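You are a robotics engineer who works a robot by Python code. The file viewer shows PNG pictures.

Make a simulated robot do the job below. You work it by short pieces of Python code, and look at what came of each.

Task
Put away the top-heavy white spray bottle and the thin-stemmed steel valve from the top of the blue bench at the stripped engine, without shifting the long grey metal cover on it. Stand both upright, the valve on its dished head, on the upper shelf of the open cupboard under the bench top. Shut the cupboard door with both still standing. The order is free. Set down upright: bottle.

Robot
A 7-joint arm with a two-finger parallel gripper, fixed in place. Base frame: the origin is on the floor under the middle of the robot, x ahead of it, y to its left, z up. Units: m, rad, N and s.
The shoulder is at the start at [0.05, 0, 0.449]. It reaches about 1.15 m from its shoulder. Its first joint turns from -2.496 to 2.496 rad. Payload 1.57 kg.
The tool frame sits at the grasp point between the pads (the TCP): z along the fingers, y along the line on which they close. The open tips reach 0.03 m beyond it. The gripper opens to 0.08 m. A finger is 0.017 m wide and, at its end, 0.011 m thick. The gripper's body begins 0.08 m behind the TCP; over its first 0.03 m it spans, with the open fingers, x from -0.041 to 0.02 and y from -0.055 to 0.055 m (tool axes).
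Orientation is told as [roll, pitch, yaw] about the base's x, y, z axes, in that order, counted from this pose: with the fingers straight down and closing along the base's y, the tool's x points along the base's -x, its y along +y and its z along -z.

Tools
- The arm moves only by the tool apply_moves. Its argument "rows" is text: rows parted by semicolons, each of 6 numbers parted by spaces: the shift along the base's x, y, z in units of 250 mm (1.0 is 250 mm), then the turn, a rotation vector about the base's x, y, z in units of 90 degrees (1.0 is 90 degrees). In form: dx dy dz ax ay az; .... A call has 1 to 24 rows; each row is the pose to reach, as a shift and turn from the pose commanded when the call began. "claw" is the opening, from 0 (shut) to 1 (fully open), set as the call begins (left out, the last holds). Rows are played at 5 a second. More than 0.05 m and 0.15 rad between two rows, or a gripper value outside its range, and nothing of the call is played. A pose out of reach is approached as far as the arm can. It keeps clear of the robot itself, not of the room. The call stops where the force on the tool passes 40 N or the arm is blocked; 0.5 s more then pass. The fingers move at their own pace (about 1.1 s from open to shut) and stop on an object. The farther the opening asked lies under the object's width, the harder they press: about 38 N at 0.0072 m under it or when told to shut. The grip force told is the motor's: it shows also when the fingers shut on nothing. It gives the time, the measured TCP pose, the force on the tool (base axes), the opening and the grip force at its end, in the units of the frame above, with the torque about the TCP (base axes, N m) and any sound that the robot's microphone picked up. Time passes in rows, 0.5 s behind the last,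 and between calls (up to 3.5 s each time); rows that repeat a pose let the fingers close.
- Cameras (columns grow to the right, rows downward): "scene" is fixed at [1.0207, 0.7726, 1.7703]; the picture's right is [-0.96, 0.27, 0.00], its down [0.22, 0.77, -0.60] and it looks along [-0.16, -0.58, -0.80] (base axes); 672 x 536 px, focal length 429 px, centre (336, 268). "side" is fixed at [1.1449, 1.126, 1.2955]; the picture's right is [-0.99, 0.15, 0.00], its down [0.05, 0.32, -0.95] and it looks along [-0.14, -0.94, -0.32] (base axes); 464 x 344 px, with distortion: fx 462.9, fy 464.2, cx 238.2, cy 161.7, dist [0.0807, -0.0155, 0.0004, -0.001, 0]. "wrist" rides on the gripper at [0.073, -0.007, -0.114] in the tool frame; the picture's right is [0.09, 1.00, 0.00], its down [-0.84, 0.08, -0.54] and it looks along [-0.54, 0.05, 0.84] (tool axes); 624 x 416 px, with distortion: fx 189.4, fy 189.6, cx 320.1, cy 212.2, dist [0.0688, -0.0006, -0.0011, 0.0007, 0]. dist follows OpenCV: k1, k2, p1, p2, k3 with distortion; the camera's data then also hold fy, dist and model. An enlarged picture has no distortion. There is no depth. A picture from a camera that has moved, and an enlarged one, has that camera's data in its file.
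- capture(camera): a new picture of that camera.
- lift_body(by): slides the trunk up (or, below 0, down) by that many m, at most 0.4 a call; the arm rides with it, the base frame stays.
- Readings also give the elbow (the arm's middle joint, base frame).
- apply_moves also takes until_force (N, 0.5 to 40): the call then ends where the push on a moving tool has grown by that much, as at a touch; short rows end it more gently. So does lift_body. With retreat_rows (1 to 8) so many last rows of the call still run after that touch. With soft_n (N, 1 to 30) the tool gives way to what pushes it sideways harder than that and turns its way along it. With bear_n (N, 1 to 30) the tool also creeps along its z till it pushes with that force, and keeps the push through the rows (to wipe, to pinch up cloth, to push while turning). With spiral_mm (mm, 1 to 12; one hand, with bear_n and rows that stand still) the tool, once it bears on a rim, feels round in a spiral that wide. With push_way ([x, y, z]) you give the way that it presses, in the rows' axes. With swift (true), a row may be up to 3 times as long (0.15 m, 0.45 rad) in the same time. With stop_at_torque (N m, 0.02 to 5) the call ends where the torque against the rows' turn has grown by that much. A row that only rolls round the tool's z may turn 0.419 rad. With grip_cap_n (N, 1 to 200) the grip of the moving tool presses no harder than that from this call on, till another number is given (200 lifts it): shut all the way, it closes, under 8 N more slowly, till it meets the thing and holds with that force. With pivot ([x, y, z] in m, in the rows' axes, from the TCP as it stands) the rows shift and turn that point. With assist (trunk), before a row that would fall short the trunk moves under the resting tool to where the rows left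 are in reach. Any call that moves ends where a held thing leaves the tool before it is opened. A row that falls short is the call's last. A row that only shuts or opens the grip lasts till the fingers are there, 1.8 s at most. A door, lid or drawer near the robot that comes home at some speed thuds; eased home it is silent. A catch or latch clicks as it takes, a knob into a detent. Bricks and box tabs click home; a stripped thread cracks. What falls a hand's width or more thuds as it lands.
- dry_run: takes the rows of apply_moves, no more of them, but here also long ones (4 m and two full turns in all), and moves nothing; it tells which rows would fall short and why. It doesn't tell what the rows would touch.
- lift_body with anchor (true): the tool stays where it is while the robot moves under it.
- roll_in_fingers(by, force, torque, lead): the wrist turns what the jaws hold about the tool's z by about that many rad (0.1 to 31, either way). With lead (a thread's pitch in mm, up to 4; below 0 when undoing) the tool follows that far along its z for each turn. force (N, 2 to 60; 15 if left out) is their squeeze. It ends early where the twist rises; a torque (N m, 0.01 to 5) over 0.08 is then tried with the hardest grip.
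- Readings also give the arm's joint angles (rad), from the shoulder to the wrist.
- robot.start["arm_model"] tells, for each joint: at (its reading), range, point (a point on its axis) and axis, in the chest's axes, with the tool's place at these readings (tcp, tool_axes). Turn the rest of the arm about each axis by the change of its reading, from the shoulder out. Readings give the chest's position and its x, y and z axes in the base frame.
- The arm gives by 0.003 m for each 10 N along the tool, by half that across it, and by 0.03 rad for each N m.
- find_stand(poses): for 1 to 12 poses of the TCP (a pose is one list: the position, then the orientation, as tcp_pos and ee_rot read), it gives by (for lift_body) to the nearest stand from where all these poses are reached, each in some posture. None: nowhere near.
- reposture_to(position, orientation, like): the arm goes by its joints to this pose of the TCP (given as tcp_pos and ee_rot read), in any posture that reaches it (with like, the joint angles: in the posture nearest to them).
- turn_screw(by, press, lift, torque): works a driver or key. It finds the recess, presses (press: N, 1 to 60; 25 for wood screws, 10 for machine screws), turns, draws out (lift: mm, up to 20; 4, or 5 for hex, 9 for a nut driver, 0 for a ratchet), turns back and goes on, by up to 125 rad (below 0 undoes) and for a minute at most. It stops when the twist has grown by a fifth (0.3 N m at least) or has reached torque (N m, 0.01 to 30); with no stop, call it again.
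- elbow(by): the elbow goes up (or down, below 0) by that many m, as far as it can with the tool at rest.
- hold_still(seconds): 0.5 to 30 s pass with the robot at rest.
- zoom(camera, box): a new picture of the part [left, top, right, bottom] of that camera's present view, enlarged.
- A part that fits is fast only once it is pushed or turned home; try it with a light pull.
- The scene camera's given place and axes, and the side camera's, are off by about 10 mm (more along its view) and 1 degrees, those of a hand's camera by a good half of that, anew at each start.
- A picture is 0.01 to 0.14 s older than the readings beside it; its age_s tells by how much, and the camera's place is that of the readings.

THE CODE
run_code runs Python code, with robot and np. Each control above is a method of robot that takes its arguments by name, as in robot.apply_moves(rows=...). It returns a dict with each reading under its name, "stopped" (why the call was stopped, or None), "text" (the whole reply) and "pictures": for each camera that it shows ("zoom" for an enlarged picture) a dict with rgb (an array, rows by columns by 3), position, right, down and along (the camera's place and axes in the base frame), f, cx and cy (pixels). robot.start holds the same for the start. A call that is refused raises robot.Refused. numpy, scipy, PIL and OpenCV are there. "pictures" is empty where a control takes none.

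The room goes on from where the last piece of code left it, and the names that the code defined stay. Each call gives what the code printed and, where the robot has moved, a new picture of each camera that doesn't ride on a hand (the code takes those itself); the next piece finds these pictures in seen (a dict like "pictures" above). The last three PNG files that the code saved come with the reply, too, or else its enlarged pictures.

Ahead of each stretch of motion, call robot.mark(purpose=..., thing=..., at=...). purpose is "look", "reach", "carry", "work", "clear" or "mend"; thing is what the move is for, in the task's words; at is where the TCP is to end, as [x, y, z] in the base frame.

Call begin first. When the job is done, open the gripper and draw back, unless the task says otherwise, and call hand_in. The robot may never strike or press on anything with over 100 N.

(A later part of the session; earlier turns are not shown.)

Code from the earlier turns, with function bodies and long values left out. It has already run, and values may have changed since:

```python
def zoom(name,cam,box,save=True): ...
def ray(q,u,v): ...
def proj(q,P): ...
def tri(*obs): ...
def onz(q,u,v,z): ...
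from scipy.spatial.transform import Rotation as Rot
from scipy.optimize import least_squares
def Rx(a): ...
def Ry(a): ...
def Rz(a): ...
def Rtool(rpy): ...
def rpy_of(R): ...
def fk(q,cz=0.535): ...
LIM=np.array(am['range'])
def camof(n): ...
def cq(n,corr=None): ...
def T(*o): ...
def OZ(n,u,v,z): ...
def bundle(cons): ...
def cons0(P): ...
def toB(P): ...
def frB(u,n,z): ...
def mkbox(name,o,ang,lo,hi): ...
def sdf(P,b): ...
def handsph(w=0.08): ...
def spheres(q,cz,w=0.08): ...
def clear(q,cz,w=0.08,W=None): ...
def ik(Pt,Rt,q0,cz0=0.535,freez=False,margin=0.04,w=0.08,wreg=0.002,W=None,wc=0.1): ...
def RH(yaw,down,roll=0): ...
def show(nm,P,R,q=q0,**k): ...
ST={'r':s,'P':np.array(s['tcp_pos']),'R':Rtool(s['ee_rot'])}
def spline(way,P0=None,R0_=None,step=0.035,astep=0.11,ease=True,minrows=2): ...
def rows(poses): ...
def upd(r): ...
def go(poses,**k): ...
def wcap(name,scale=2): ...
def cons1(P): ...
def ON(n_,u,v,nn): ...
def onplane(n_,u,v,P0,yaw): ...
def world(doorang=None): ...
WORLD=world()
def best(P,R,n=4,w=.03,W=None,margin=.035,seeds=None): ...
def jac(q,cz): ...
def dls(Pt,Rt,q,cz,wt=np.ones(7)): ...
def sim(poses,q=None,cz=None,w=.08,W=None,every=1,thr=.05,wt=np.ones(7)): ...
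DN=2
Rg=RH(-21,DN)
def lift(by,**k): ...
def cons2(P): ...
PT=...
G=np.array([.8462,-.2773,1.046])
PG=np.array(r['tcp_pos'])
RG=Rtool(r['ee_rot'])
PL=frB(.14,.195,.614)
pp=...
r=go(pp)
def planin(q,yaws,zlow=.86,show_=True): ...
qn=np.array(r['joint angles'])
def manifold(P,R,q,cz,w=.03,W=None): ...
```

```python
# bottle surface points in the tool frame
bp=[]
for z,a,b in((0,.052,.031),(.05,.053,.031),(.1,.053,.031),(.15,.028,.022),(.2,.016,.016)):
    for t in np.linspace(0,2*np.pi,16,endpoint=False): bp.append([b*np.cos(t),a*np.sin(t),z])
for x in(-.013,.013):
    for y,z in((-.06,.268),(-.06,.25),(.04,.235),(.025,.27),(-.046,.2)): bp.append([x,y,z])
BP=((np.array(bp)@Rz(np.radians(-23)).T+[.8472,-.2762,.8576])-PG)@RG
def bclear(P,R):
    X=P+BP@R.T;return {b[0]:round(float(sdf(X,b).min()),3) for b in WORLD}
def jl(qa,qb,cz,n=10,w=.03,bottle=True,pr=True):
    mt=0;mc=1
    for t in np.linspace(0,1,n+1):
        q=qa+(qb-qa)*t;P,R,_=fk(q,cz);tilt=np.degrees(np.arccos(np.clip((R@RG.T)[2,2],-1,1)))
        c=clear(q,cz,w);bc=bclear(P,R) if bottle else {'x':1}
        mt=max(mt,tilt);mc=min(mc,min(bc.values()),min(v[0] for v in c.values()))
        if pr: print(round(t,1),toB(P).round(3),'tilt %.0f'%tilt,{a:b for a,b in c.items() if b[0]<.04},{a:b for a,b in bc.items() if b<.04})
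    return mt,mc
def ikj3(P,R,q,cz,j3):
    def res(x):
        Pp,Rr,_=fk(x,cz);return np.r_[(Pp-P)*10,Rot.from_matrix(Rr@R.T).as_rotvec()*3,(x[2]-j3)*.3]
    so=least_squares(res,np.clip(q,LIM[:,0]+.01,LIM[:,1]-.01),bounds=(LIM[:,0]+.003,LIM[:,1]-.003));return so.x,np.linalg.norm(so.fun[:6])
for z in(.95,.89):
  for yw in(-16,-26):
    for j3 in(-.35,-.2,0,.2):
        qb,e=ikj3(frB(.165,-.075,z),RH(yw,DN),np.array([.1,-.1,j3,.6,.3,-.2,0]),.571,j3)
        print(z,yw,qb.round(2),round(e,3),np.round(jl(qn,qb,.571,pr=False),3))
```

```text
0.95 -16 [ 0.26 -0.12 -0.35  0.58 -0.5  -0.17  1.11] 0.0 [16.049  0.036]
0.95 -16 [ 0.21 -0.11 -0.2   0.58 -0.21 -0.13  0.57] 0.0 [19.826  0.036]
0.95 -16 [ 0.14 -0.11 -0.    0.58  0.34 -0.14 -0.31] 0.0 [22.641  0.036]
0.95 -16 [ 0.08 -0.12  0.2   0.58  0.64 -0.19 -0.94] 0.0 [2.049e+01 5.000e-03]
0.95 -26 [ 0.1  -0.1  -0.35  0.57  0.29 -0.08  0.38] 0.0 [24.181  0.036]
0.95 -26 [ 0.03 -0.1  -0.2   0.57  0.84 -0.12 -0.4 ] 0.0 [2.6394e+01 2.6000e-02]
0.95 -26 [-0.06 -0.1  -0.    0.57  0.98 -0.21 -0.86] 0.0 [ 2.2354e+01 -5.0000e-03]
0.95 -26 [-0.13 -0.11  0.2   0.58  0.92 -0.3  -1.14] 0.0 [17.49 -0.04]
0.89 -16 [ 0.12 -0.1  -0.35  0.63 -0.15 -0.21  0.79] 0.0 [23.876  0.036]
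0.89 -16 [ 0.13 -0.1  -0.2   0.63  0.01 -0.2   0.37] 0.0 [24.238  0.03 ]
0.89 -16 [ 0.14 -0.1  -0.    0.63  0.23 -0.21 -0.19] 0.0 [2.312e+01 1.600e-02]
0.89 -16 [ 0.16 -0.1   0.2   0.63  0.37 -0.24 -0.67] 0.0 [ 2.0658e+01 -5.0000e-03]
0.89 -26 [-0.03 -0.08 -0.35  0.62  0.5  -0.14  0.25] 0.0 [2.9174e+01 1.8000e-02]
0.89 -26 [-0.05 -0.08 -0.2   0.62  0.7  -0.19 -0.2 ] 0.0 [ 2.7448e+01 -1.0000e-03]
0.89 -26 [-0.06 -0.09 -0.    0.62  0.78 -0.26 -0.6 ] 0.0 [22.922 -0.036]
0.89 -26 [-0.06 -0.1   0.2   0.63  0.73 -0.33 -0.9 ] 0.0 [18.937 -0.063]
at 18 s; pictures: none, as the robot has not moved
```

```python
o,d=ray(cq('c2'),590,110);print('head front',o+d*(-o[1]/d[1]))
for zl,y0 in((.875,-18),(.87,-20)):
    print('down',zl,y0);pp=spline([(frB(.165,-.07,zl),RH(y0,DN))],step=.028);q=sim(pp,qn,w=.03,every=2)
    print(bclear(*pp[-1])['top'])
    print(robot.dry_run(rows=rows(pp))['text'])
    cz=.571-.2
    pp=spline([(frB(.165,-.025,.652),RH(-30,DN)),(frB(.16,.05,.646),RH(-38,DN)),(frB(.16,.19,.635),RH(-40,DN)),(frB(.16,.19,.614),RH(-40,DN))],frB(.165,-.07,zl-.2),RH(y0,DN));q=sim(pp,q,cz=cz,w=.03)
    print([min(bclear(*p_).items(),key=lambda a:a[1]) for p_ in pp])
```

```text
head front [-0.09936879  0.          1.00508348]
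down 0.875 -18
0 [ 0.563 -0.116  0.988] [-0.14 -0.14  0.48  0.55 -2.35  0.3   1.5 ]  {}
2 [ 0.564 -0.116  0.938] [ 0.02 -0.12  0.56  0.6  -2.56  0.33  1.61]  {}
4 [ 0.564 -0.117  0.888] [ 0.16 -0.1   0.47  0.64 -2.71  0.32  1.94]  {'top': (0.041, 13)}
5 [ 0.565 -0.117  0.875] [ 0.13 -0.09  0.16  0.64 -2.75  0.26  2.54]  {'top': (0.035, 13)}
0.048
every row is in reach
0 [ 0.57  -0.122  0.668] [ 0.09 -0.08  0.14  0.64 -2.67  0.28  2.54]  {}
1 [ 0.582 -0.134  0.658] [ 0.03 -0.06  0.11  0.63 -2.55  0.31  2.53]  {}
2 [ 0.599 -0.152  0.651] [-0.   -0.03  0.09  0.61 -2.45  0.32  2.51]  {}
3 [ 0.62  -0.175  0.649] [ 0.   -0.01  0.08  0.59 -2.39  0.33  2.49]  {}
4 [ 0.642 -0.2    0.646] [ 0.03  0.02  0.08  0.56 -2.37  0.32  2.47]  {}
5 [ 0.667 -0.226  0.644] [ 0.07  0.05  0.08  0.53 -2.4   0.31  2.47]  {}
6 [ 0.696 -0.256  0.643] [ 0.11  0.08  0.08  0.5  -2.42  0.29  2.46]  {'drawers': (0.041, 25), 'door': (0.044, 9)}
7 [ 0.724 -0.282  0.641] [ 0.15  0.11  0.09  0.46 -2.44  0.27  2.45]  {'drawers': (0.038, 25), 'door': (0.032, 8)}
8 [ 0.742 -0.3    0.638] [ 0.17  0.13  0.09  0.44 -2.44  0.26  2.44]  {'drawers': (0.037, 25), 'door': (0.02, 8)}
9 [ 0.746 -0.303  0.631] [ 0.17  0.14  0.09  0.44 -2.46  0.26  2.45]  {'drawers': (0.037, 25), 'door': (0.016, 8)}
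10 [ 0.746 -0.303  0.614] [ 0.16  0.14  0.1   0.45 -2.5   0.27  2.49]  {'drawers': (0.037, 25), 'door': (0.013, 8)}
[('rail', 0.062), ('rail', 0.055), ('rail', 0.045), ('rail', 0.038), ('shelf', 0.032), ('shelf', 0.03), ('shelf', 0.029), ('shelf', 0.027), ('shelf', 0.024), ('shelf', 0.017), ('shelf', -0.0)]
down 0.87 -20
0 [ 0.563 -0.116  0.989] [-0.15 -0.14  0.48  0.54 -2.34  0.31  1.5 ]  {}
2 [ 0.564 -0.116  0.947] [-0.03 -0.13  0.54  0.59 -2.52  0.33  1.6 ]  {}
4 [ 0.564 -0.116  0.9  ] [ 0.12 -0.1   0.59  0.64 -2.7   0.37  1.7 ]  {'top': (0.049, 13)}
6 [ 0.565 -0.117  0.87 ] [ 0.07 -0.09 -0.02  0.64 -2.73  0.24  2.88]  {'top': (0.033, 13)}
0.047
every row is in reach
0 [ 0.573 -0.125  0.664] [ 0.03 -0.07 -0.06  0.64 -2.63  0.25  2.89]  {}
1 [ 0.589 -0.141  0.654] [ 0.01 -0.04 -0.11  0.62 -2.48  0.25  2.89]  {}
2 [ 0.61  -0.164  0.65 ] [ 0.04 -0.01 -0.15  0.6  -2.36  0.24  2.87]  {'engine': (0.047, 11)}
3 [ 0.633 -0.19   0.647] [ 0.1   0.02 -0.18  0.57 -2.27  0.23  2.85]  {'engine': (0.04, 10)}
4 [ 0.658 -0.217  0.645] [ 0.17  0.05 -0.18  0.54 -2.28  0.22  2.83]  {'engine': (0.044, 10)}
5 [ 0.689 -0.248  0.643] [ 0.26  0.08 -0.17  0.5  -2.3   0.21  2.81]  {'drawers': (0.045, 25)}
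6 [ 0.72  -0.278  0.642] [ 0.33  0.11 -0.17  0.46 -2.3   0.2   2.77]  {'drawers': (0.038, 25)}
7 [ 0.741 -0.299  0.638] [ 0.38  0.13 -0.17  0.44 -2.29  0.19  2.74]  {'drawers': (0.037, 25)}
8 [ 0.746 -0.303  0.632] [ 0.38  0.14 -0.17  0.43 -2.31  0.2   2.75]  {'drawers': (0.037, 25)}
9 [ 0.746 -0.303  0.614] [ 0.37  0.15 -0.16  0.44 -2.35  0.21  2.79]  {'drawers': (0.037, 25)}
[('rail', 0.062), ('rail', 0.051), ('rail', 0.04), ('shelf', 0.033), ('shelf', 0.031), ('shelf', 0.029), ('shelf', 0.027), ('shelf', 0.024), ('shelf', 0.018), ('shelf', -0.0)]
at 18 s; pictures: scene, side
```

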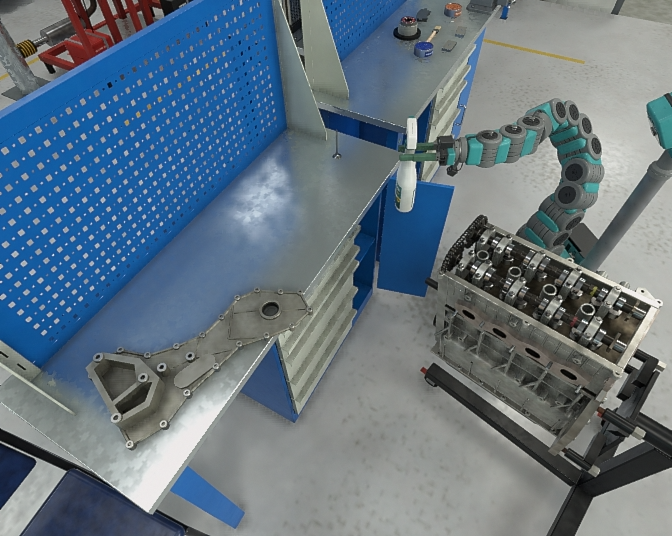

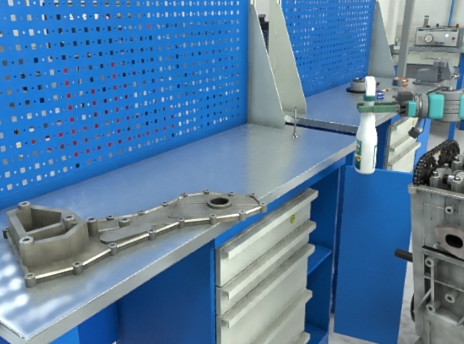

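```python
PL=frB(.16,.19,.614)
robot.mark(purpose='carry',thing='white spray bottle',at=PL.tolist())
r=go(spline([(frB(.165,-.07,.87),RH(-21,DN))],step=.028))
qn=np.array(r['joint angles'])
mins=[min(clear(qn,cz,.03).items(),key=lambda a:a[1][0]) for cz in np.linspace(.571,.371,6)];print(mins)
if not r['stopped'] and min(m[1][0] for m in mins)>.02:
    r=lift(-.2)
    pin=spline([(frB(.165,-.025,.652),RH(-30,DN)),(frB(.16,.05,.646),RH(-38,DN)),(frB(.16,.19,.635),RH(-40,DN)),(frB(.16,.19,.614),RH(-40,DN))]);q=sim(pin,w=.03)
wcap('w6');zoom('c11','scene',[330,140,600,356]);zoom('s11','side',[270,140,464,344])
```

```text
time_s: 20.2
tcp_pos: [0.5655, -0.117, 0.8696]
ee_rot: [-0.092, -1.533, -0.273]
force: [-0.4, -1.4, -7.1]
ft_torque: [-0.01, -0.02, 0.0]
width: 0.0305
grasp_force: 29.5
joint angles: [0.07, -0.089, 0.117, 0.639, -2.642, 0.274, 2.555]
elbow: [0.1294, -0.0404, 1.0172]
joints allow a turn about the tool's z of: [0.524, -0.524]
trunk travel left (down, up): [-0.207, 0.003]
chest position: [0.0, 0.001, 0.5712]
chest axes: [[1.0, 0.0, -0.0009], [0.0, 1.0, -0.0006], [0.0009, 0.0006, 1.0]]
stopped None cmd [ 0.5645 -0.1168  0.87  ] [ 0.    -1.536 -0.367]
{'top': (0.032, 13), 'rail': (0.071, 13), 'engine': (0.075, 12)}
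[('top', (0.032, 13)), ('top', (0.03, 13)), ('top', (0.046, 13)), ('rail', (0.062, 13)), ('door', (0.07, 12)), ('door', (0.07, 12))]
time_s: 23.2
tcp_pos: [0.5656, -0.118, 0.6727]
ee_rot: [-0.088, -1.533, -0.276]
force: [-0.6, -0.8, -8.0]
ft_torque: [-0.02, 0.0, -0.02]
width: 0.0305
grasp_force: 29.7
joint angles: [0.073, -0.089, 0.117, 0.639, -2.644, 0.272, 2.557]
elbow: [0.1293, -0.0433, 0.8155]
trunk travel left (down, up): [-0.007, 0.203]
chest position: [-0.0005, 0.0006, 0.3714]
chest axes: [[1.0, 0.0, -0.0009], [0.0, 1.0, -0.0005], [0.0009, 0.0005, 1.0]]
stopped None cmd [ 0.5645 -0.1168  0.6702]
0 [ 0.574 -0.126  0.663] [ 0.03 -0.07  0.1   0.64 -2.57  0.29  2.55]  {}
1 [ 0.591 -0.143  0.653] [ 0.   -0.05  0.08  0.62 -2.48  0.32  2.54]  {}
2 [ 0.613 -0.167  0.649] [ 0.   -0.01  0.07  0.6  -2.4   0.32  2.52]  {}
3 [ 0.636 -0.193  0.647] [ 0.02  0.02  0.06  0.57 -2.36  0.32  2.49]  {}
4 [ 0.66  -0.219  0.645] [ 0.07  0.04  0.07  0.54 -2.38  0.31  2.49]  {}
5 [ 0.691 -0.25   0.643] [ 0.12  0.08  0.07  0.51 -2.41  0.29  2.48]  {'drawers': (0.044, 25)}
6 [ 0.721 -0.279  0.641] [ 0.16  0.11  0.07  0.47 -2.43  0.27  2.47]  {'drawers': (0.038, 25), 'door': (0.037, 9)}
7 [ 0.741 -0.299  0.638] [ 0.18  0.13  0.07  0.44 -2.43  0.25  2.46]  {'drawers': (0.037, 25), 'door': (0.023, 8)}
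8 [ 0.746 -0.303  0.632] [ 0.18  0.14  0.08  0.44 -2.45  0.26  2.47]  {'drawers': (0.037, 25), 'door': (0.02, 8)}
9 [ 0.746 -0.303  0.614] [ 0.17  0.14  0.09  0.45 -2.5   0.27  2.51]  {'drawers': (0.037, 25), 'door': (0.016, 8)}
c11 (536, 672, 3) 1065.2 15.9 317.6
s11 (348, 464, 3) 800.6 45.8 37.4
at 23 s; pictures: scene, side, w6.png, c11.png, s11.png
```

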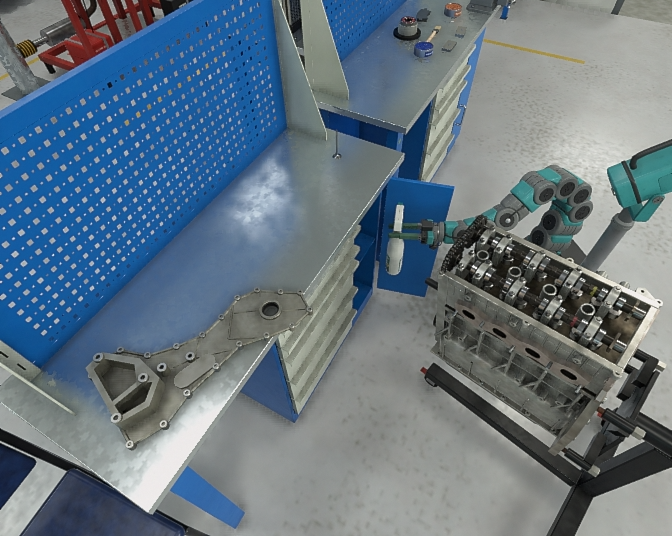

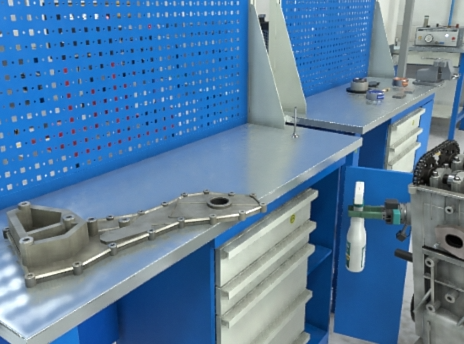

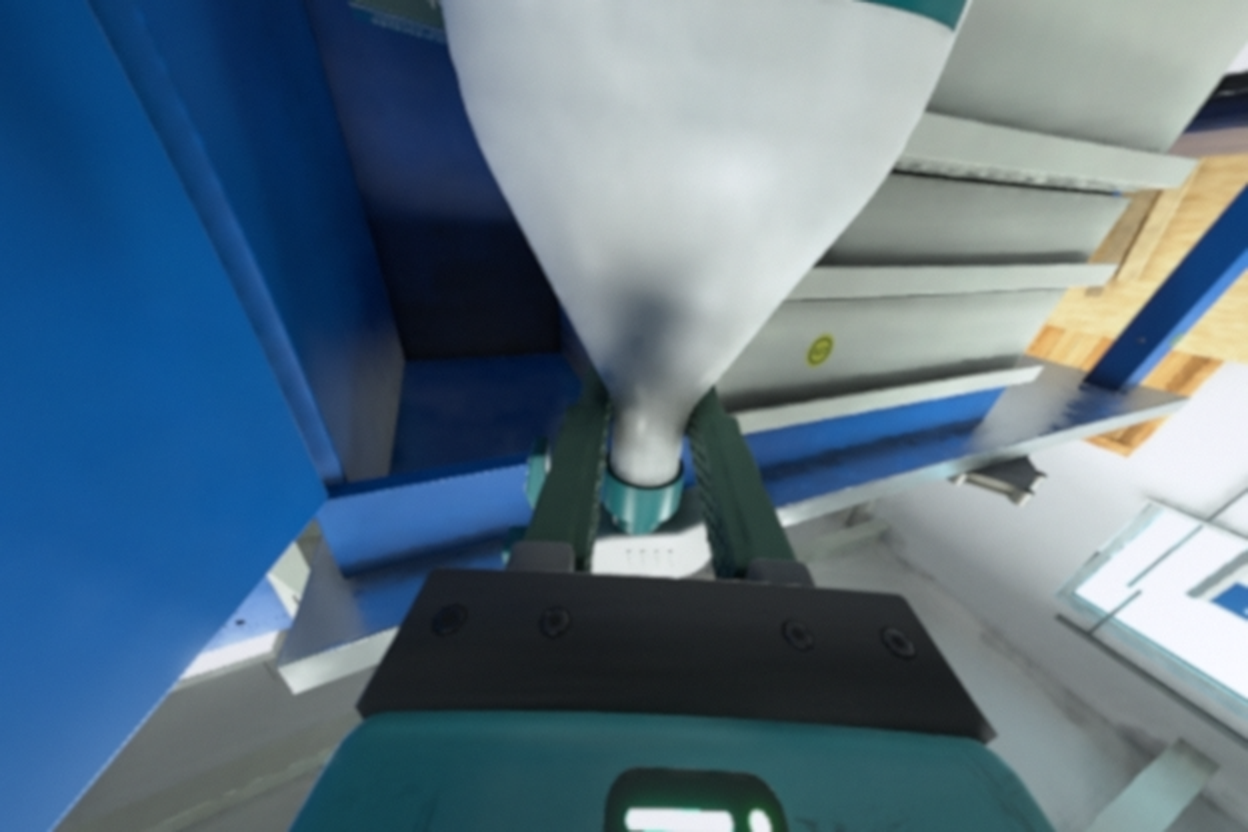

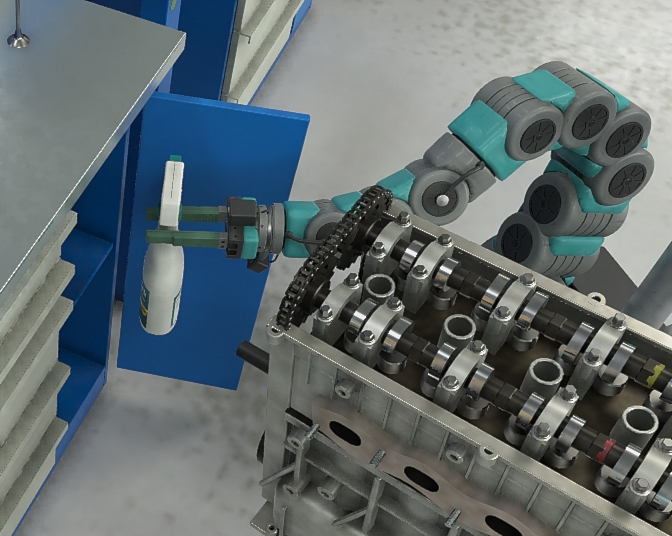

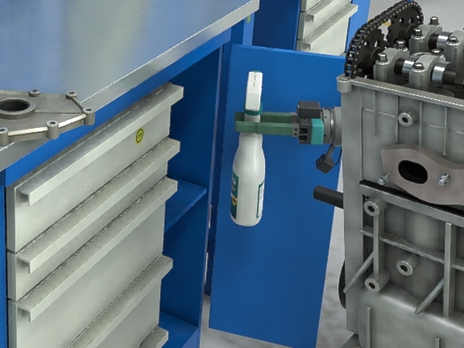

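```python
print('rail',ON('w6',166,249.5,.03),ON('w6',262,232,.03),'under corner',ON('w6',139,334,0),ON('w6',147,347,0),'inner wall',ON('w6',172,241,.05))
print('box top',ON('w6',177,2,.27),ON('w6',222,15,.27))
for u,n,yw in((.16,.19,-40),(.17,.185,-40),(.165,.185,-44),(.17,.18,-44)):
    pin=spline([(frB(.168,-.025,.652),RH(-31,DN)),(frB(u,.05,.646),RH(yw+2,DN)),(frB(u,n,.635),RH(yw,DN)),(frB(u,n,.614),RH(yw,DN))])
    print(u,n,yw);q=sim(pin,w=.03,every=3);print(bclear(*pin[-1]))
```

```text
rail [0.0344 0.03   0.7527] [0.1315 0.03   0.7519] under corner [-5.000e-04 -0.000e+00  8.333e-01] [-8.000e-04  0.000e+00  8.595e-01] inner wall [0.0353 0.05   0.7573]
box top [0.0791 0.27   0.5144] [0.1334 0.27   0.514 ]
0.16 0.19 -40
0 [ 0.574 -0.124  0.664] [ 0.02 -0.07  0.1   0.64 -2.56  0.3   2.55]  {}
3 [ 0.634 -0.19   0.647] [ 0.02  0.01  0.06  0.57 -2.35  0.32  2.5 ]  {}
6 [ 0.719 -0.278  0.642] [ 0.16  0.11  0.07  0.47 -2.43  0.27  2.47]  {'drawers': (0.038, 25), 'door': (0.037, 9)}
9 [ 0.746 -0.303  0.614] [ 0.18  0.14  0.08  0.45 -2.49  0.27  2.51]  {'drawers': (0.037, 25), 'door': (0.017, 8)}
{'top': 0.136, 'rail': 0.071, 'wallR': 0.063, 'drawers': 0.033, 'handles': 0.051, 'cover': 0.428, 'shelf': -0.0, 'panel': 0.171, 'engine': 0.484, 'crank': 0.415, 'door': 0.16}
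0.17 0.185 -40
0 [ 0.573 -0.124  0.664] [ 0.02 -0.07  0.1   0.64 -2.56  0.29  2.55]  {}
3 [ 0.638 -0.183  0.647] [-0.    0.02  0.06  0.57 -2.33  0.32  2.49]  {'drawers': (0.044, 20)}
6 [ 0.724 -0.268  0.642] [ 0.13  0.11  0.06  0.47 -2.39  0.27  2.46]  {'drawers': (0.027, 25), 'handles': (0.045, 25), 'door': (0.046, 8)}
9 [ 0.749 -0.293  0.614] [ 0.16  0.14  0.08  0.45 -2.46  0.27  2.5 ]  {'drawers': (0.027, 25), 'handles': (0.045, 25), 'door': (0.025, 8)}
{'top': 0.136, 'rail': 0.071, 'wallR': 0.073, 'drawers': 0.023, 'handles': 0.041, 'cover': 0.418, 'shelf': -0.0, 'panel': 0.175, 'engine': 0.477, 'crank': 0.408, 'door': 0.161}
0.165 0.185 -44
0 [ 0.574 -0.124  0.664] [ 0.03 -0.07  0.1   0.64 -2.57  0.29  2.55]  {}
3 [ 0.635 -0.186  0.647] [-0.03  0.02  0.05  0.56 -2.24  0.34  2.45]  {'drawers': (0.049, 20), 'engine': (0.041, 11)}
6 [ 0.72  -0.271  0.642] [ 0.11  0.11  0.05  0.46 -2.28  0.29  2.39]  {'drawers': (0.026, 25), 'handles': (0.044, 25)}
9 [ 0.746 -0.296  0.614] [ 0.14  0.15  0.06  0.44 -2.34  0.29  2.44]  {'drawers': (0.025, 25), 'handles': (0.043, 25), 'door': (0.038, 8)}
{'top': 0.136, 'rail': 0.071, 'wallR': 0.068, 'drawers': 0.028, 'handles': 0.046, 'cover': 0.422, 'shelf': -0.0, 'panel': 0.175, 'engine': 0.479, 'crank': 0.411, 'door': 0.155}
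0.17 0.18 -44
0 [ 0.573 -0.124  0.664] [ 0.03 -0.08  0.1   0.64 -2.57  0.29  2.55]  {}
3 [ 0.636 -0.182  0.648] [-0.04  0.02  0.05  0.56 -2.23  0.34  2.45]  {'drawers': (0.045, 20), 'engine': (0.038, 11)}
6 [ 0.721 -0.264  0.642] [ 0.1   0.11  0.05  0.46 -2.26  0.29  2.39]  {'drawers': (0.021, 25), 'handles': (0.039, 25)}
9 [ 0.746 -0.289  0.614] [ 0.13  0.15  0.06  0.44 -2.33  0.29  2.43]  {'drawers': (0.02, 25), 'handles': (0.038, 25), 'door': (0.043, 8)}
{'top': 0.136, 'rail': 0.071, 'wallR': 0.073, 'drawers': 0.023, 'handles': 0.041, 'cover': 0.417, 'shelf': -0.0, 'panel': 0.179, 'engine': 0.473, 'crank': 0.405, 'door': 0.153}
at 23 s; pictures: none, as the robot has not moved
```

```python
Rp=RH(-43,DN);PL=frB(.16,.185,.614)
robot.mark(purpose='carry',thing='white spray bottle',at=PL.tolist())
r=go(spline([(frB(.165,-.025,.65),RH(-31,DN)),(frB(.16,.07,.645),RH(-41,DN))],step=.028))
pin=spline([(frB(.16,.15,.639),Rp),(frB(.16,.185,.626),Rp)],step=.025);q=sim(pin,w=.03,every=2)
c=clear(q,.371,.03)
if not r['stopped'] and c['door'][0]>.015 and c['engine'][0]>.015:
    r=go(pin)
wcap('w7');zoom('s12','side',[270,140,464,344]);zoom('w7a','wrist',[200,60,450,300])
```

```text
time_s: 25.1
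tcp_pos: [0.6619, -0.2199, 0.6464]
ee_rot: [-0.143, -1.535, -0.566]
force: [-0.9, 0.3, -7.6]
ft_torque: [-0.05, 0.01, -0.03]
width: 0.0305
grasp_force: 30.4
joint angles: [0.044, 0.049, 0.059, 0.534, -2.306, 0.318, 2.447]
elbow: [0.2747, -0.0364, 0.7948]
joints allow a turn about the tool's z of: [1.222, -6.283]
trunk travel left (down, up): [-0.007, 0.203]
chest position: [-0.0, 0.0005, 0.3711]
chest axes: [[1.0, 0.0, -0.0021], [0.0, 1.0, -0.0003], [0.0021, 0.0003, 1.0]]
stopped None cmd [ 0.6604 -0.2189  0.645 ] [-0.    -1.536 -0.716]
{'drawers': (0.055, 20), 'handles': (0.066, 25), 'engine': (0.06, 10), 'door': (0.076, 18)}
0 [ 0.667 -0.226  0.645] [ 0.05  0.06  0.06  0.53 -2.3   0.32  2.44]  {}
2 [ 0.695 -0.253  0.643] [ 0.09  0.09  0.06  0.49 -2.3   0.3   2.42]  {'drawers': (0.035, 25)}
4 [ 0.724 -0.282  0.637] [ 0.13  0.12  0.07  0.46 -2.33  0.28  2.41]  {'drawers': (0.032, 25), 'door': (0.043, 8)}
6 [ 0.742 -0.3    0.626] [ 0.15  0.14  0.07  0.44 -2.36  0.28  2.42]  {'drawers': (0.032, 25), 'door': (0.031, 8)}
time_s: 26.9
tcp_pos: [0.7447, -0.3016, 0.6255]
ee_rot: [-0.103, -1.53, -0.641]
force: [-0.7, -0.2, -7.9]
ft_torque: [0.03, 0.01, 0.02]
width: 0.0305
grasp_force: 30.3
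joint angles: [0.152, 0.14, 0.077, 0.44, -2.374, 0.271, 2.412]
elbow: [0.3512, -0.083, 0.7616]
joints allow a turn about the tool's z of: [1.222, -5.76]
trunk travel left (down, up): [-0.007, 0.203]
chest position: [-0.0, -0.0003, 0.3715]
chest axes: [[1.0, 0.0, -0.0028], [0.0, 1.0, 0.0002], [0.0028, -0.0002, 1.0]]
stopped None cmd [ 0.7421 -0.2998  0.626 ] [-0.    -1.536 -0.75 ]
{'rail': (0.076, 12), 'wallR': (0.058, 19), 'drawers': (0.034, 25), 'handles': (0.052, 25), 'door': (0.027, 8)}
s12 (348, 464, 3) 800.6 45.8 37.4
w7a (414, 624, 3) 337.2 304.1 259.5
at 27 s; pictures: scene, side, w7.png, s12.png, w7a.png
```

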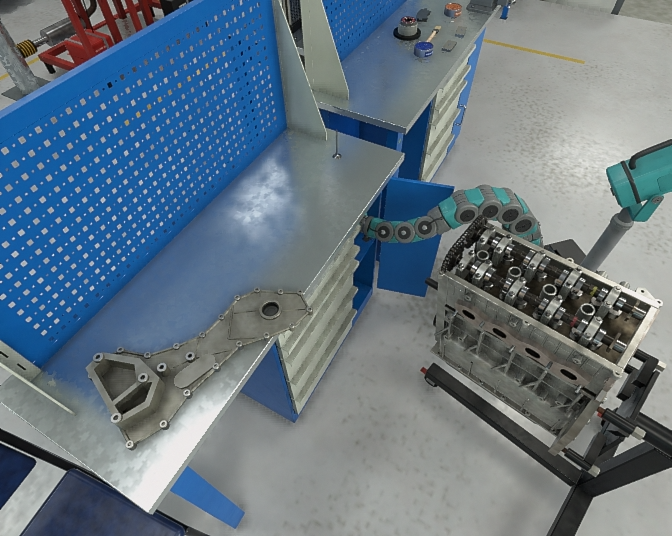

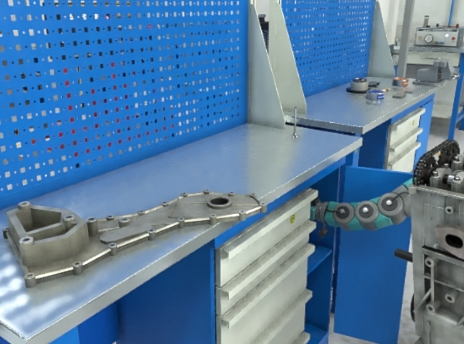

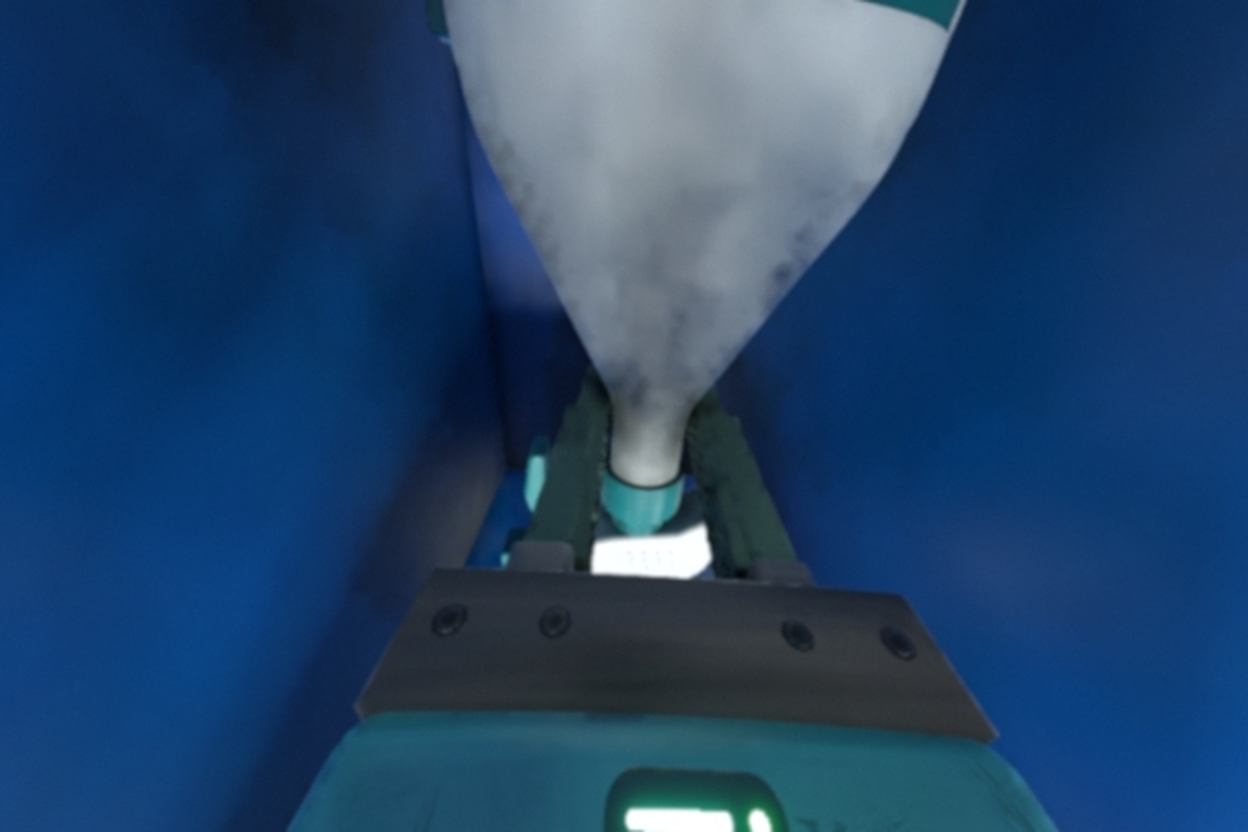

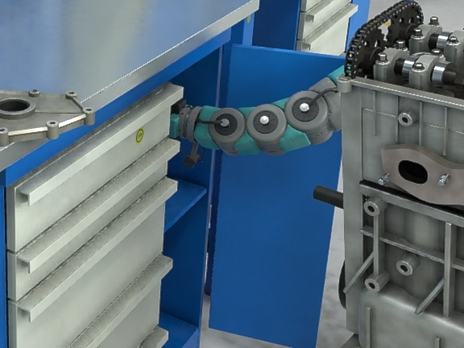

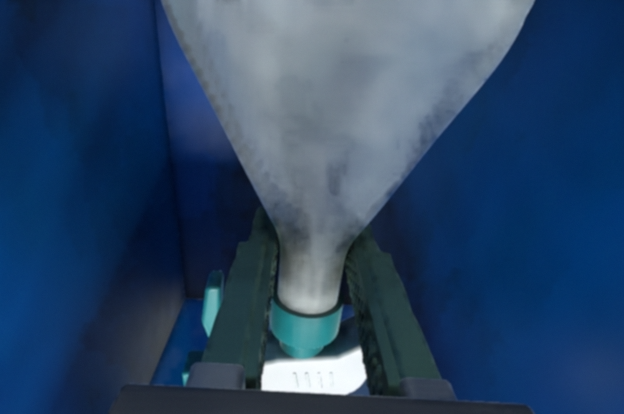

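```python
P_=ST['P'].copy()
r=go([(P_-[0,0,.002*i],Rp) for i in range(1,14)],until_force=5)
h=robot.hold_still(seconds=0.5);print(h['text'])
zoom('w8a','wrist',[200,60,450,300])
```

```text
time_s: 28.6
tcp_pos: [0.7427, -0.2996, 0.6198]
ee_rot: [-0.1, -1.529, -0.647]
force: [0.2, 0.0, -4.4]
ft_torque: [-0.07, -0.04, 0.03]
width: 0.0305
grasp_force: 29.9
joint angles: [0.148, 0.141, 0.08, 0.443, -2.391, 0.278, 2.429]
elbow: [0.3547, -0.0827, 0.7564]
joints allow a turn about the tool's z of: [1.222, -5.934]
trunk travel left (down, up): [-0.007, 0.203]
chest position: [-0.0001, -0.0002, 0.3715]
chest axes: [[1.0, 0.0, -0.0025], [0.0, 1.0, 0.0], [0.0025, 0.0, 1.0]]
stopped in row 6: the force on the tool changed by as much as was asked; the commanded pose now lies on the row's line, as far along as the tool got
stopped stopped in row 6: the force on the tool changed by as much as was asked; the commanded pose now lies on the row's line, as far along as the tool got cmd [ 0.7427 -0.2996  0.6198] [-0.1   -1.529 -0.647]
{'wallR': (0.058, 19), 'drawers': (0.033, 25), 'handles': (0.051, 25), 'door': (0.027, 8)}
time_s: 29.1
tcp_pos: [0.7426, -0.2997, 0.6198]
ee_rot: [-0.085, -1.531, -0.657]
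force: [-0.7, 0.5, -6.5]
mean force: [-0.09, 0.35, -5.57]
ft_torque: [0.06, 0.02, 0.01]
width: 0.0305
grasp_force: 29.7
joint angles: [0.148, 0.141, 0.08, 0.443, -2.389, 0.278, 2.429]
elbow: [0.3547, -0.0827, 0.7564]
trunk travel left (down, up): [-0.007, 0.203]
chest position: [-0.0, -0.0002, 0.3715]
chest axes: [[1.0, 0.0, -0.0026], [0.0, 1.0, 0.0], [0.0026, 0.0, 1.0]]
w8a (414, 624, 3) 337.2 304.1 259.5
at 29 s; pictures: scene, side, w8a.png
```

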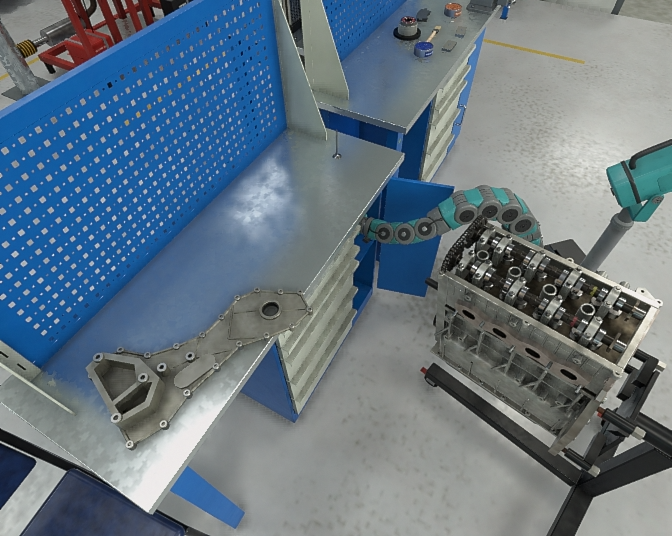

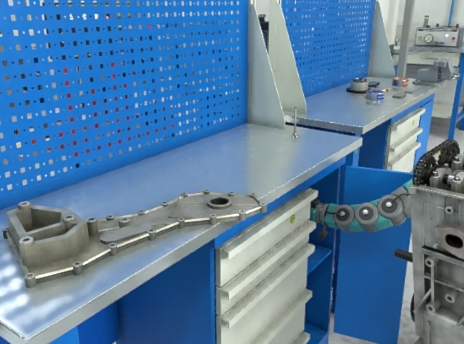

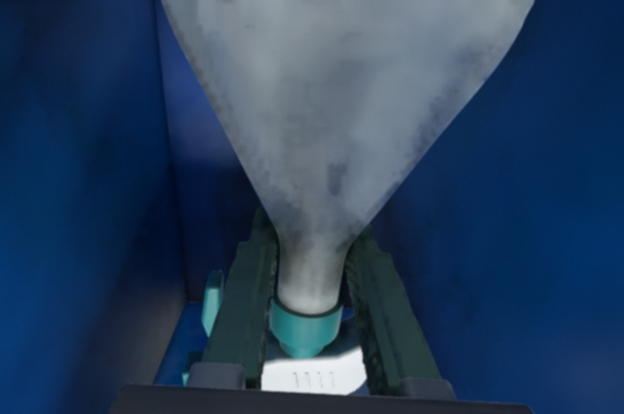

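```python
P_=ST['P'].copy();R_=ST['R']
r=go([(P_-[0,0,.001],R_),(P_-[0,0,.002],R_)])
print('tilt',np.degrees(np.arccos((Rtool(r['ee_rot'])@RG.T)[2,2])))
```

```text
time_s: 29.6
tcp_pos: [0.7423, -0.2992, 0.6198]
ee_rot: [-0.12, -1.532, -0.624]
force: [1.2, 1.0, -3.6]
ft_torque: [-0.05, 0.03, -0.06]
width: 0.0305
grasp_force: 30.0
joint angles: [0.148, 0.141, 0.08, 0.445, -2.395, 0.279, 2.433]
elbow: [0.3547, -0.0827, 0.7564]
joints allow a turn about the tool's z of: [1.222, -5.934]
trunk travel left (down, up): [-0.007, 0.203]
chest position: [-0.0001, -0.0002, 0.3716]
chest axes: [[1.0, 0.0, -0.0023], [0.0, 1.0, -0.0001], [0.0023, 0.0001, 1.0]]
stopped None cmd [ 0.7427 -0.2996  0.6178] [-0.1   -1.529 -0.647]
{'wallR': (0.059, 19), 'drawers': (0.033, 25), 'handles': (0.051, 25), 'door': (0.027, 8)}
tilt 0.06305269530935463
at 30 s; pictures: scene, side
```

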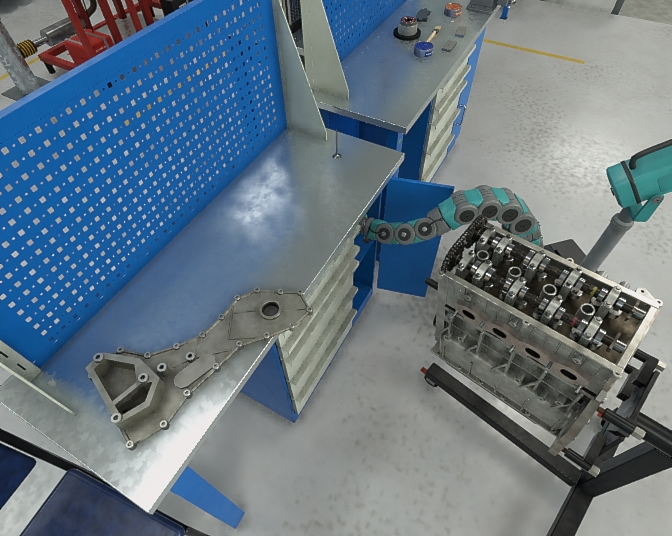

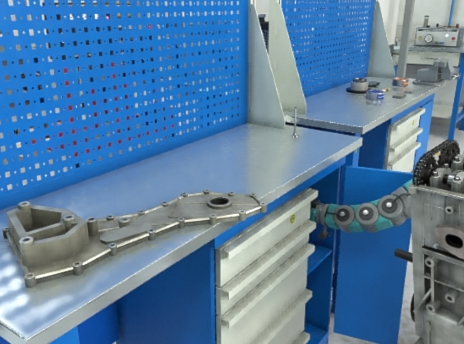

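```python
PB=np.array(r['tcp_pos'])
robot.mark(purpose='clear',thing='white spray bottle',at=(ST['P']-.11*Rp[:,2]).tolist())
r=go([(ST['P'],ST['R'])],claw=0.6)
zoom('w9a','wrist',[200,60,450,300])
if r['width']>.044:
    r=go(spline([(ST['P']-.06*Rp[:,2],Rp),(frB(.163,.06,.622),RH(-41,12))],step=.028))
wcap('w10');zoom('s13','side',[270,140,464,344])
```

```text
time_s: 31.4
tcp_pos: [0.7433, -0.2997, 0.6195]
ee_rot: [-0.141, -1.532, -0.601]
force: [0.3, 0.4, 0.9]
mean force: [0.39, 0.18, -1.79]
ft_torque: [0.01, -0.02, -0.03]
width: 0.0474
grasp_force: 0.0
joint angles: [0.147, 0.141, 0.08, 0.445, -2.389, 0.278, 2.428]
elbow: [0.354, -0.0839, 0.7601]
joints allow a turn about the tool's z of: [1.222, -5.934]
trunk travel left (down, up): [-0.007, 0.203]
chest position: [-0.0003, -0.0001, 0.3716]
chest axes: [[1.0, 0.0, -0.0019], [0.0, 1.0, -0.0002], [0.0019, 0.0002, 1.0]]
stopped None cmd [ 0.7427 -0.2996  0.6178] [-0.1   -1.529 -0.647]
{'wallR': (0.059, 19), 'drawers': (0.033, 25), 'handles': (0.051, 25), 'door': (0.027, 8)}
w9a (414, 624, 3) 337.2 304.1 259.5
time_s: 33.2
tcp_pos: [0.655, -0.2097, 0.6235]
ee_rot: [0.008, -1.367, -0.727]
force: [-0.2, 0.0, -0.5]
ft_torque: [0.0, 0.0, 0.0]
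width: 0.0474
grasp_force: 0.0
joint angles: [0.023, 0.042, 0.066, 0.517, -2.073, 0.271, 2.244]
elbow: [0.2647, -0.032, 0.8064]
joints allow a turn about the tool's z of: [1.222, -6.283]
trunk travel left (down, up): [-0.007, 0.203]
chest position: [0.0009, 0.001, 0.3707]
chest axes: [[1.0, 0.0, -0.0012], [0.0, 1.0, -0.0006], [0.0012, 0.0006, 1.0]]
stopped None cmd [ 0.6554 -0.2097  0.622 ] [ 0.    -1.361 -0.716]
{'drawers': (0.045, 20), 'handles': (0.063, 20), 'engine': (0.058, 10), 'door': (0.079, 18)}
s13 (348, 464, 3) 800.6 45.8 37.4
at 33 s; pictures: scene, side, w9a.png, w10.png, s13.png
```

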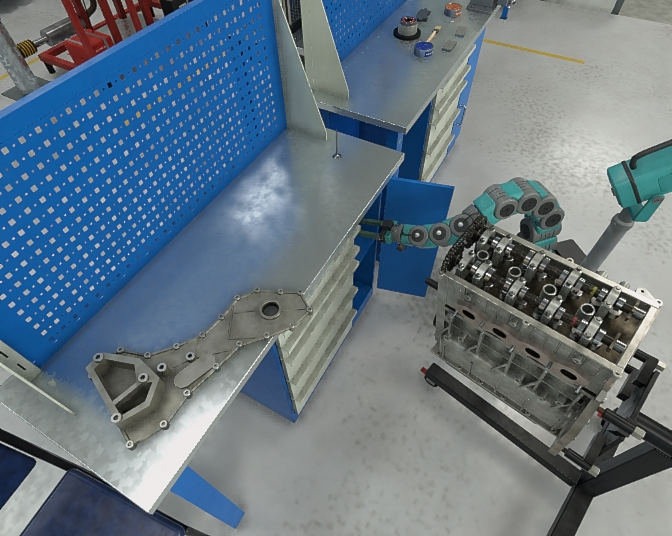

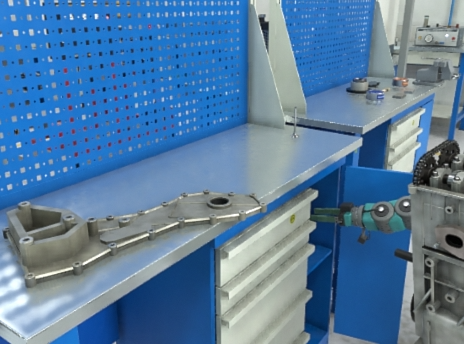

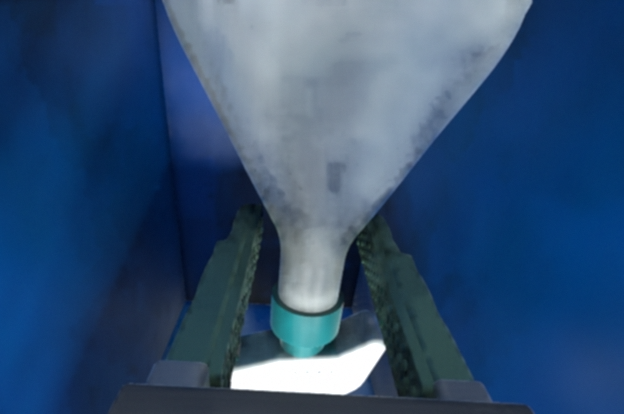

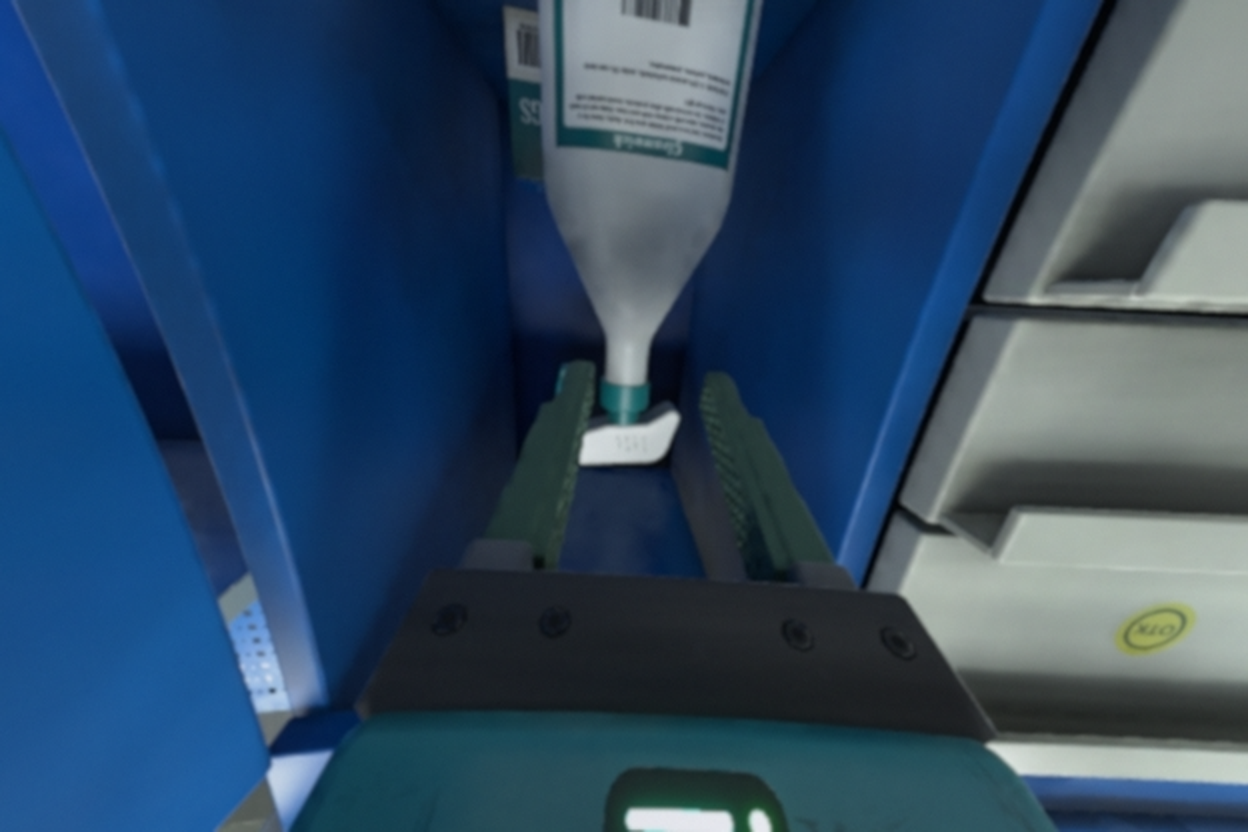

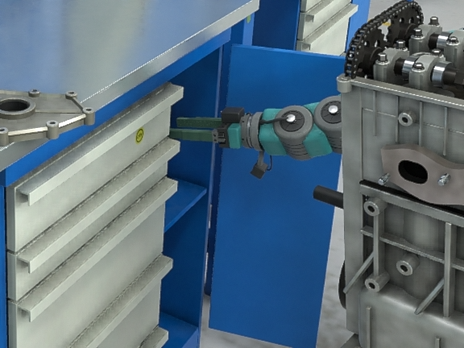

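```python
V=PT['valve_base'].copy();print(V)
def cyc(dn,yo,yg,yp,up=.16,ev=2):
    q=np.array(ST['r']['joint angles']);cz=.371
    print('out');pp=spline([(frB(.165,-.02,.63),RH((yo-41)/2,(dn+12)/2)),(frB(.165,-.06,.68),RH(yo,dn))]);q=sim(pp,q,cz,.04,every=ev)
    cz+=up;P,R=pp[-1];P=P+[0,0,up]
    Rv=RH(yg,dn);GV=V+[0,0,.068]-.008*Rv[:,2]
    print('to valve');pp=spline([(frB(.163,-.05,.915),RH(yo,dn)),(frB(.125,.05,.95),RH((yo+yg)/2,dn)),(GV-.06*Rv[:,2]-[0,0,.015],Rv),(GV,Rv)],P,R);q=sim(pp,q,cz,.04,every=ev)
    print('back');pp=spline([(GV+[-.01,.005,.025],Rv),(frB(.15,-.02,.95),RH(yo,dn)),(frB(.165,-.06,.91),RH(yo,dn)),(frB(.165,-.06,.80),RH(yo,dn))],GV,Rv);q=sim(pp,q,cz,.006,every=ev)
    cz-=up;P,R=pp[-1];P=P-[0,0,up]
    print('in');pp=spline([(frB(.165,-.02,.57),RH(yo,dn)),(frB(.16,.05,.525),RH(yp,dn)),(frB(.16,.10,.51),RH(yp,dn))],P,R);q=sim(pp,q,cz,.03,every=1)
cyc(28,-28,-34,-33)
```

```text
[ 0.71711038 -0.33062446  0.85860082]
out
0 [ 0.644 -0.197  0.622] [ 0.01  0.03  0.06  0.53 -2.03  0.26  2.21]  {'drawers': (0.046, 20)}
2 [ 0.605 -0.157  0.629] [-0.03 -0.02  0.05  0.54 -1.82  0.22  2.02]  {'engine': (0.045, 11)}
4 [ 0.577 -0.129  0.665] [-0.12 -0.06  0.16  0.51 -1.52  0.25  1.48]  {}
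5 [ 0.572 -0.124  0.68 ] [-0.18 -0.07  0.21  0.49 -1.46  0.28  1.33]  {}
to valve
0 [ 0.572 -0.124  0.859] [-0.22 -0.07  0.22  0.48 -1.44  0.3   1.26]  {'top': (0.024, 13)}
2 [ 0.577 -0.133  0.916] [-0.34 -0.07  0.25  0.41 -1.38  0.35  1.06]  {'top': (0.043, 13)}
4 [ 0.601 -0.186  0.944] [-0.36 -0.05  0.29  0.35 -1.38  0.36  0.88]  {}
6 [ 0.634 -0.252  0.949] [-0.37 -0.01  0.34  0.29 -1.39  0.35  0.71]  {}
8 [ 0.676 -0.304  0.942] [-0.43  0.04  0.38  0.2  -1.34  0.34  0.52]  {}
10 [ 0.711 -0.327  0.93 ] [-0.52  0.1   0.41  0.11 -1.21  0.33  0.31]  {'top': (0.04, 30)}
back
0 [ 0.706 -0.324  0.948] [-0.54  0.11  0.4   0.09 -1.15  0.35  0.24]  {}
2 [ 0.675 -0.296  0.955] [-0.49  0.04  0.38  0.18 -1.33  0.35  0.47]  {}
4 [ 0.631 -0.234  0.954] [-0.41 -0.02  0.34  0.29 -1.41  0.36  0.71]  {}
6 [ 0.593 -0.17   0.951] [-0.41 -0.06  0.29  0.36 -1.4   0.37  0.88]  {}
8 [ 0.572 -0.124  0.91 ] [-0.36 -0.08  0.25  0.43 -1.41  0.36  1.11]  {'top': (0.048, 13)}
10 [ 0.572 -0.124  0.848] [-0.21 -0.08  0.23  0.49 -1.49  0.3   1.31]  {'top': (0.029, 13)}
12 [ 0.572 -0.124  0.8  ] [-0.11 -0.07  0.19  0.53 -1.57  0.25  1.51]  {'top': (0.045, 13)}
in
0 [ 0.576 -0.127  0.625] [-0.07 -0.06  0.17  0.54 -1.61  0.23  1.58]  {}
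1 [ 0.584 -0.136  0.6  ] [-0.01 -0.04  0.13  0.55 -1.69  0.2   1.71]  {}
2 [ 0.598 -0.149  0.574] [ 0.05 -0.02  0.11  0.56 -1.84  0.18  1.88]  {}
3 [ 0.613 -0.167  0.553] [ 0.07  0.    0.13  0.55 -1.96  0.18  1.98]  {}
4 [ 0.632 -0.189  0.535] [ 0.08  0.03  0.15  0.54 -2.02  0.2   2.02]  {'door': (0.047, 9)}
5 [ 0.653 -0.212  0.521] [ 0.1   0.06  0.17  0.52 -2.07  0.2   2.04]  {'door': (0.027, 9)}
6 [ 0.671 -0.23   0.513] [ 0.12  0.08  0.17  0.51 -2.1   0.19  2.04]  {'door': (0.012, 9)}
7 [ 0.682 -0.24   0.51 ] [ 0.13  0.09  0.17  0.49 -2.11  0.18  2.03]  {'drawers': (0.047, 25), 'door': (0.007, 9)}
at 33 s; pictures: none, as the robot has not moved
```

```python
def cyc(dn,yo,yg,yp,up=.13,ev=3,u=.175):
    q=np.array(ST['r']['joint angles']);cz=.371
    print('out');pp=spline([(frB(.165,-.02,.635),RH((yo-41)/2,(dn+12)/2)),(frB(.165,-.062,.69),RH(yo,dn))]);q=sim(pp,q,cz,.04,every=ev)
    cz+=up;P,R=pp[-1];P=P+[0,0,up]
    Rv=RH(yg,dn);GV=V+[0,0,.068]-.008*Rv[:,2]
    print('to valve');pp=spline([(frB(.163,-.055,.91),RH(yo,dn)),(frB(.125,.05,.945),RH((yo+yg)/2,dn)),(GV-.06*Rv[:,2]-[0,0,.015],Rv),(GV,Rv)],P,R);q=sim(pp,q,cz,.04,every=ev)
    print('back');pp=spline([(GV+[-.01,.005,.02],Rv),(frB(.15,-.02,.945),RH(yo,dn)),(frB(.165,-.06,.90),RH(yo,dn)),(frB(.168,-.055,.78),RH(yo,dn)),(frB(.172,-.02,.66),RH(yo-3,dn)),(frB(u,.045,.56),RH(yp+2,dn)),(frB(u,.10,.50),RH(yp,dn))],GV,Rv);q=sim(pp,q,cz,.02,every=2)
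cyc(26,-25,-28,-37,.125)
```

```text
out
0 [ 0.643 -0.197  0.623] [ 0.01  0.03  0.06  0.53 -2.04  0.26  2.22]  {'drawers': (0.046, 20)}
3 [ 0.586 -0.138  0.65 ] [-0.01 -0.05  0.05  0.54 -1.65  0.18  1.79]  {}
5 [ 0.57  -0.122  0.69 ] [-0.13 -0.08  0.2   0.5  -1.46  0.25  1.31]  {}
to valve
0 [ 0.57  -0.123  0.834] [-0.18 -0.08  0.21  0.48 -1.43  0.27  1.23]  {'top': (0.025, 13)}
3 [ 0.576 -0.132  0.916] [-0.37 -0.08  0.25  0.39 -1.34  0.35  0.95]  {'top': (0.045, 13)}
6 [ 0.62  -0.227  0.945] [-0.41 -0.04  0.33  0.29 -1.36  0.35  0.63]  {}
9 [ 0.673 -0.309  0.94 ] [-0.54  0.03  0.41  0.15 -1.27  0.34  0.27]  {'top': (0.045, 30)}
11 [ 0.711 -0.327  0.93 ] [-0.61  0.13  0.43  0.03 -0.97  0.35 -0.04]  {'top': (0.035, 30)}
back
0 [ 0.704 -0.324  0.946] [-0.56  0.14  0.4   0.02 -0.9   0.37 -0.07]  {}
2 [ 0.671 -0.292  0.95 ] [-0.68  0.01  0.42  0.14 -1.41  0.36  0.3 ]  {}
4 [ 0.628 -0.229  0.948] [-0.56 -0.05  0.38  0.27 -1.5   0.37  0.61]  {}
6 [ 0.592 -0.167  0.945] [-0.54 -0.08  0.33  0.33 -1.5   0.39  0.8 ]  {}
8 [ 0.572 -0.124  0.901] [-0.47 -0.1   0.31  0.41 -1.53  0.38  1.04]  {'top': (0.04, 13)}
10 [ 0.574 -0.124  0.836] [-0.3  -0.1   0.33  0.48 -1.64  0.34  1.24]  {'top': (0.025, 13)}
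12 [ 0.579 -0.126  0.767] [-0.13 -0.08  0.31  0.54 -1.8   0.29  1.5 ]  {}
14 [ 0.593 -0.137  0.701] [-0.03 -0.04  0.31  0.57 -2.06  0.28  1.79]  {}
16 [ 0.613 -0.153  0.639] [ 0.01  0.    0.36  0.59 -2.3   0.31  1.97]  {}
18 [ 0.641 -0.179  0.582] [ 0.01  0.06  0.4   0.58 -2.46  0.35  2.08]  {'drawers': (0.043, 20), 'door': (0.021, 9)}
20 [ 0.671 -0.208  0.53 ] [-0.    0.12  0.43  0.55 -2.58  0.36  2.16]  {'drawers': (0.043, 20), 'handles': (0.049, 25), 'door': (-0.01, 8)}
22 [ 0.692 -0.229  0.5  ] [-0.01  0.16  0.44  0.53 -2.65  0.34  2.2 ]  {'drawers': (0.028, 25), 'handles': (0.042, 25), 'door': (-0.037, 8)}
at 33 s; pictures: none, as the robot has not moved
```

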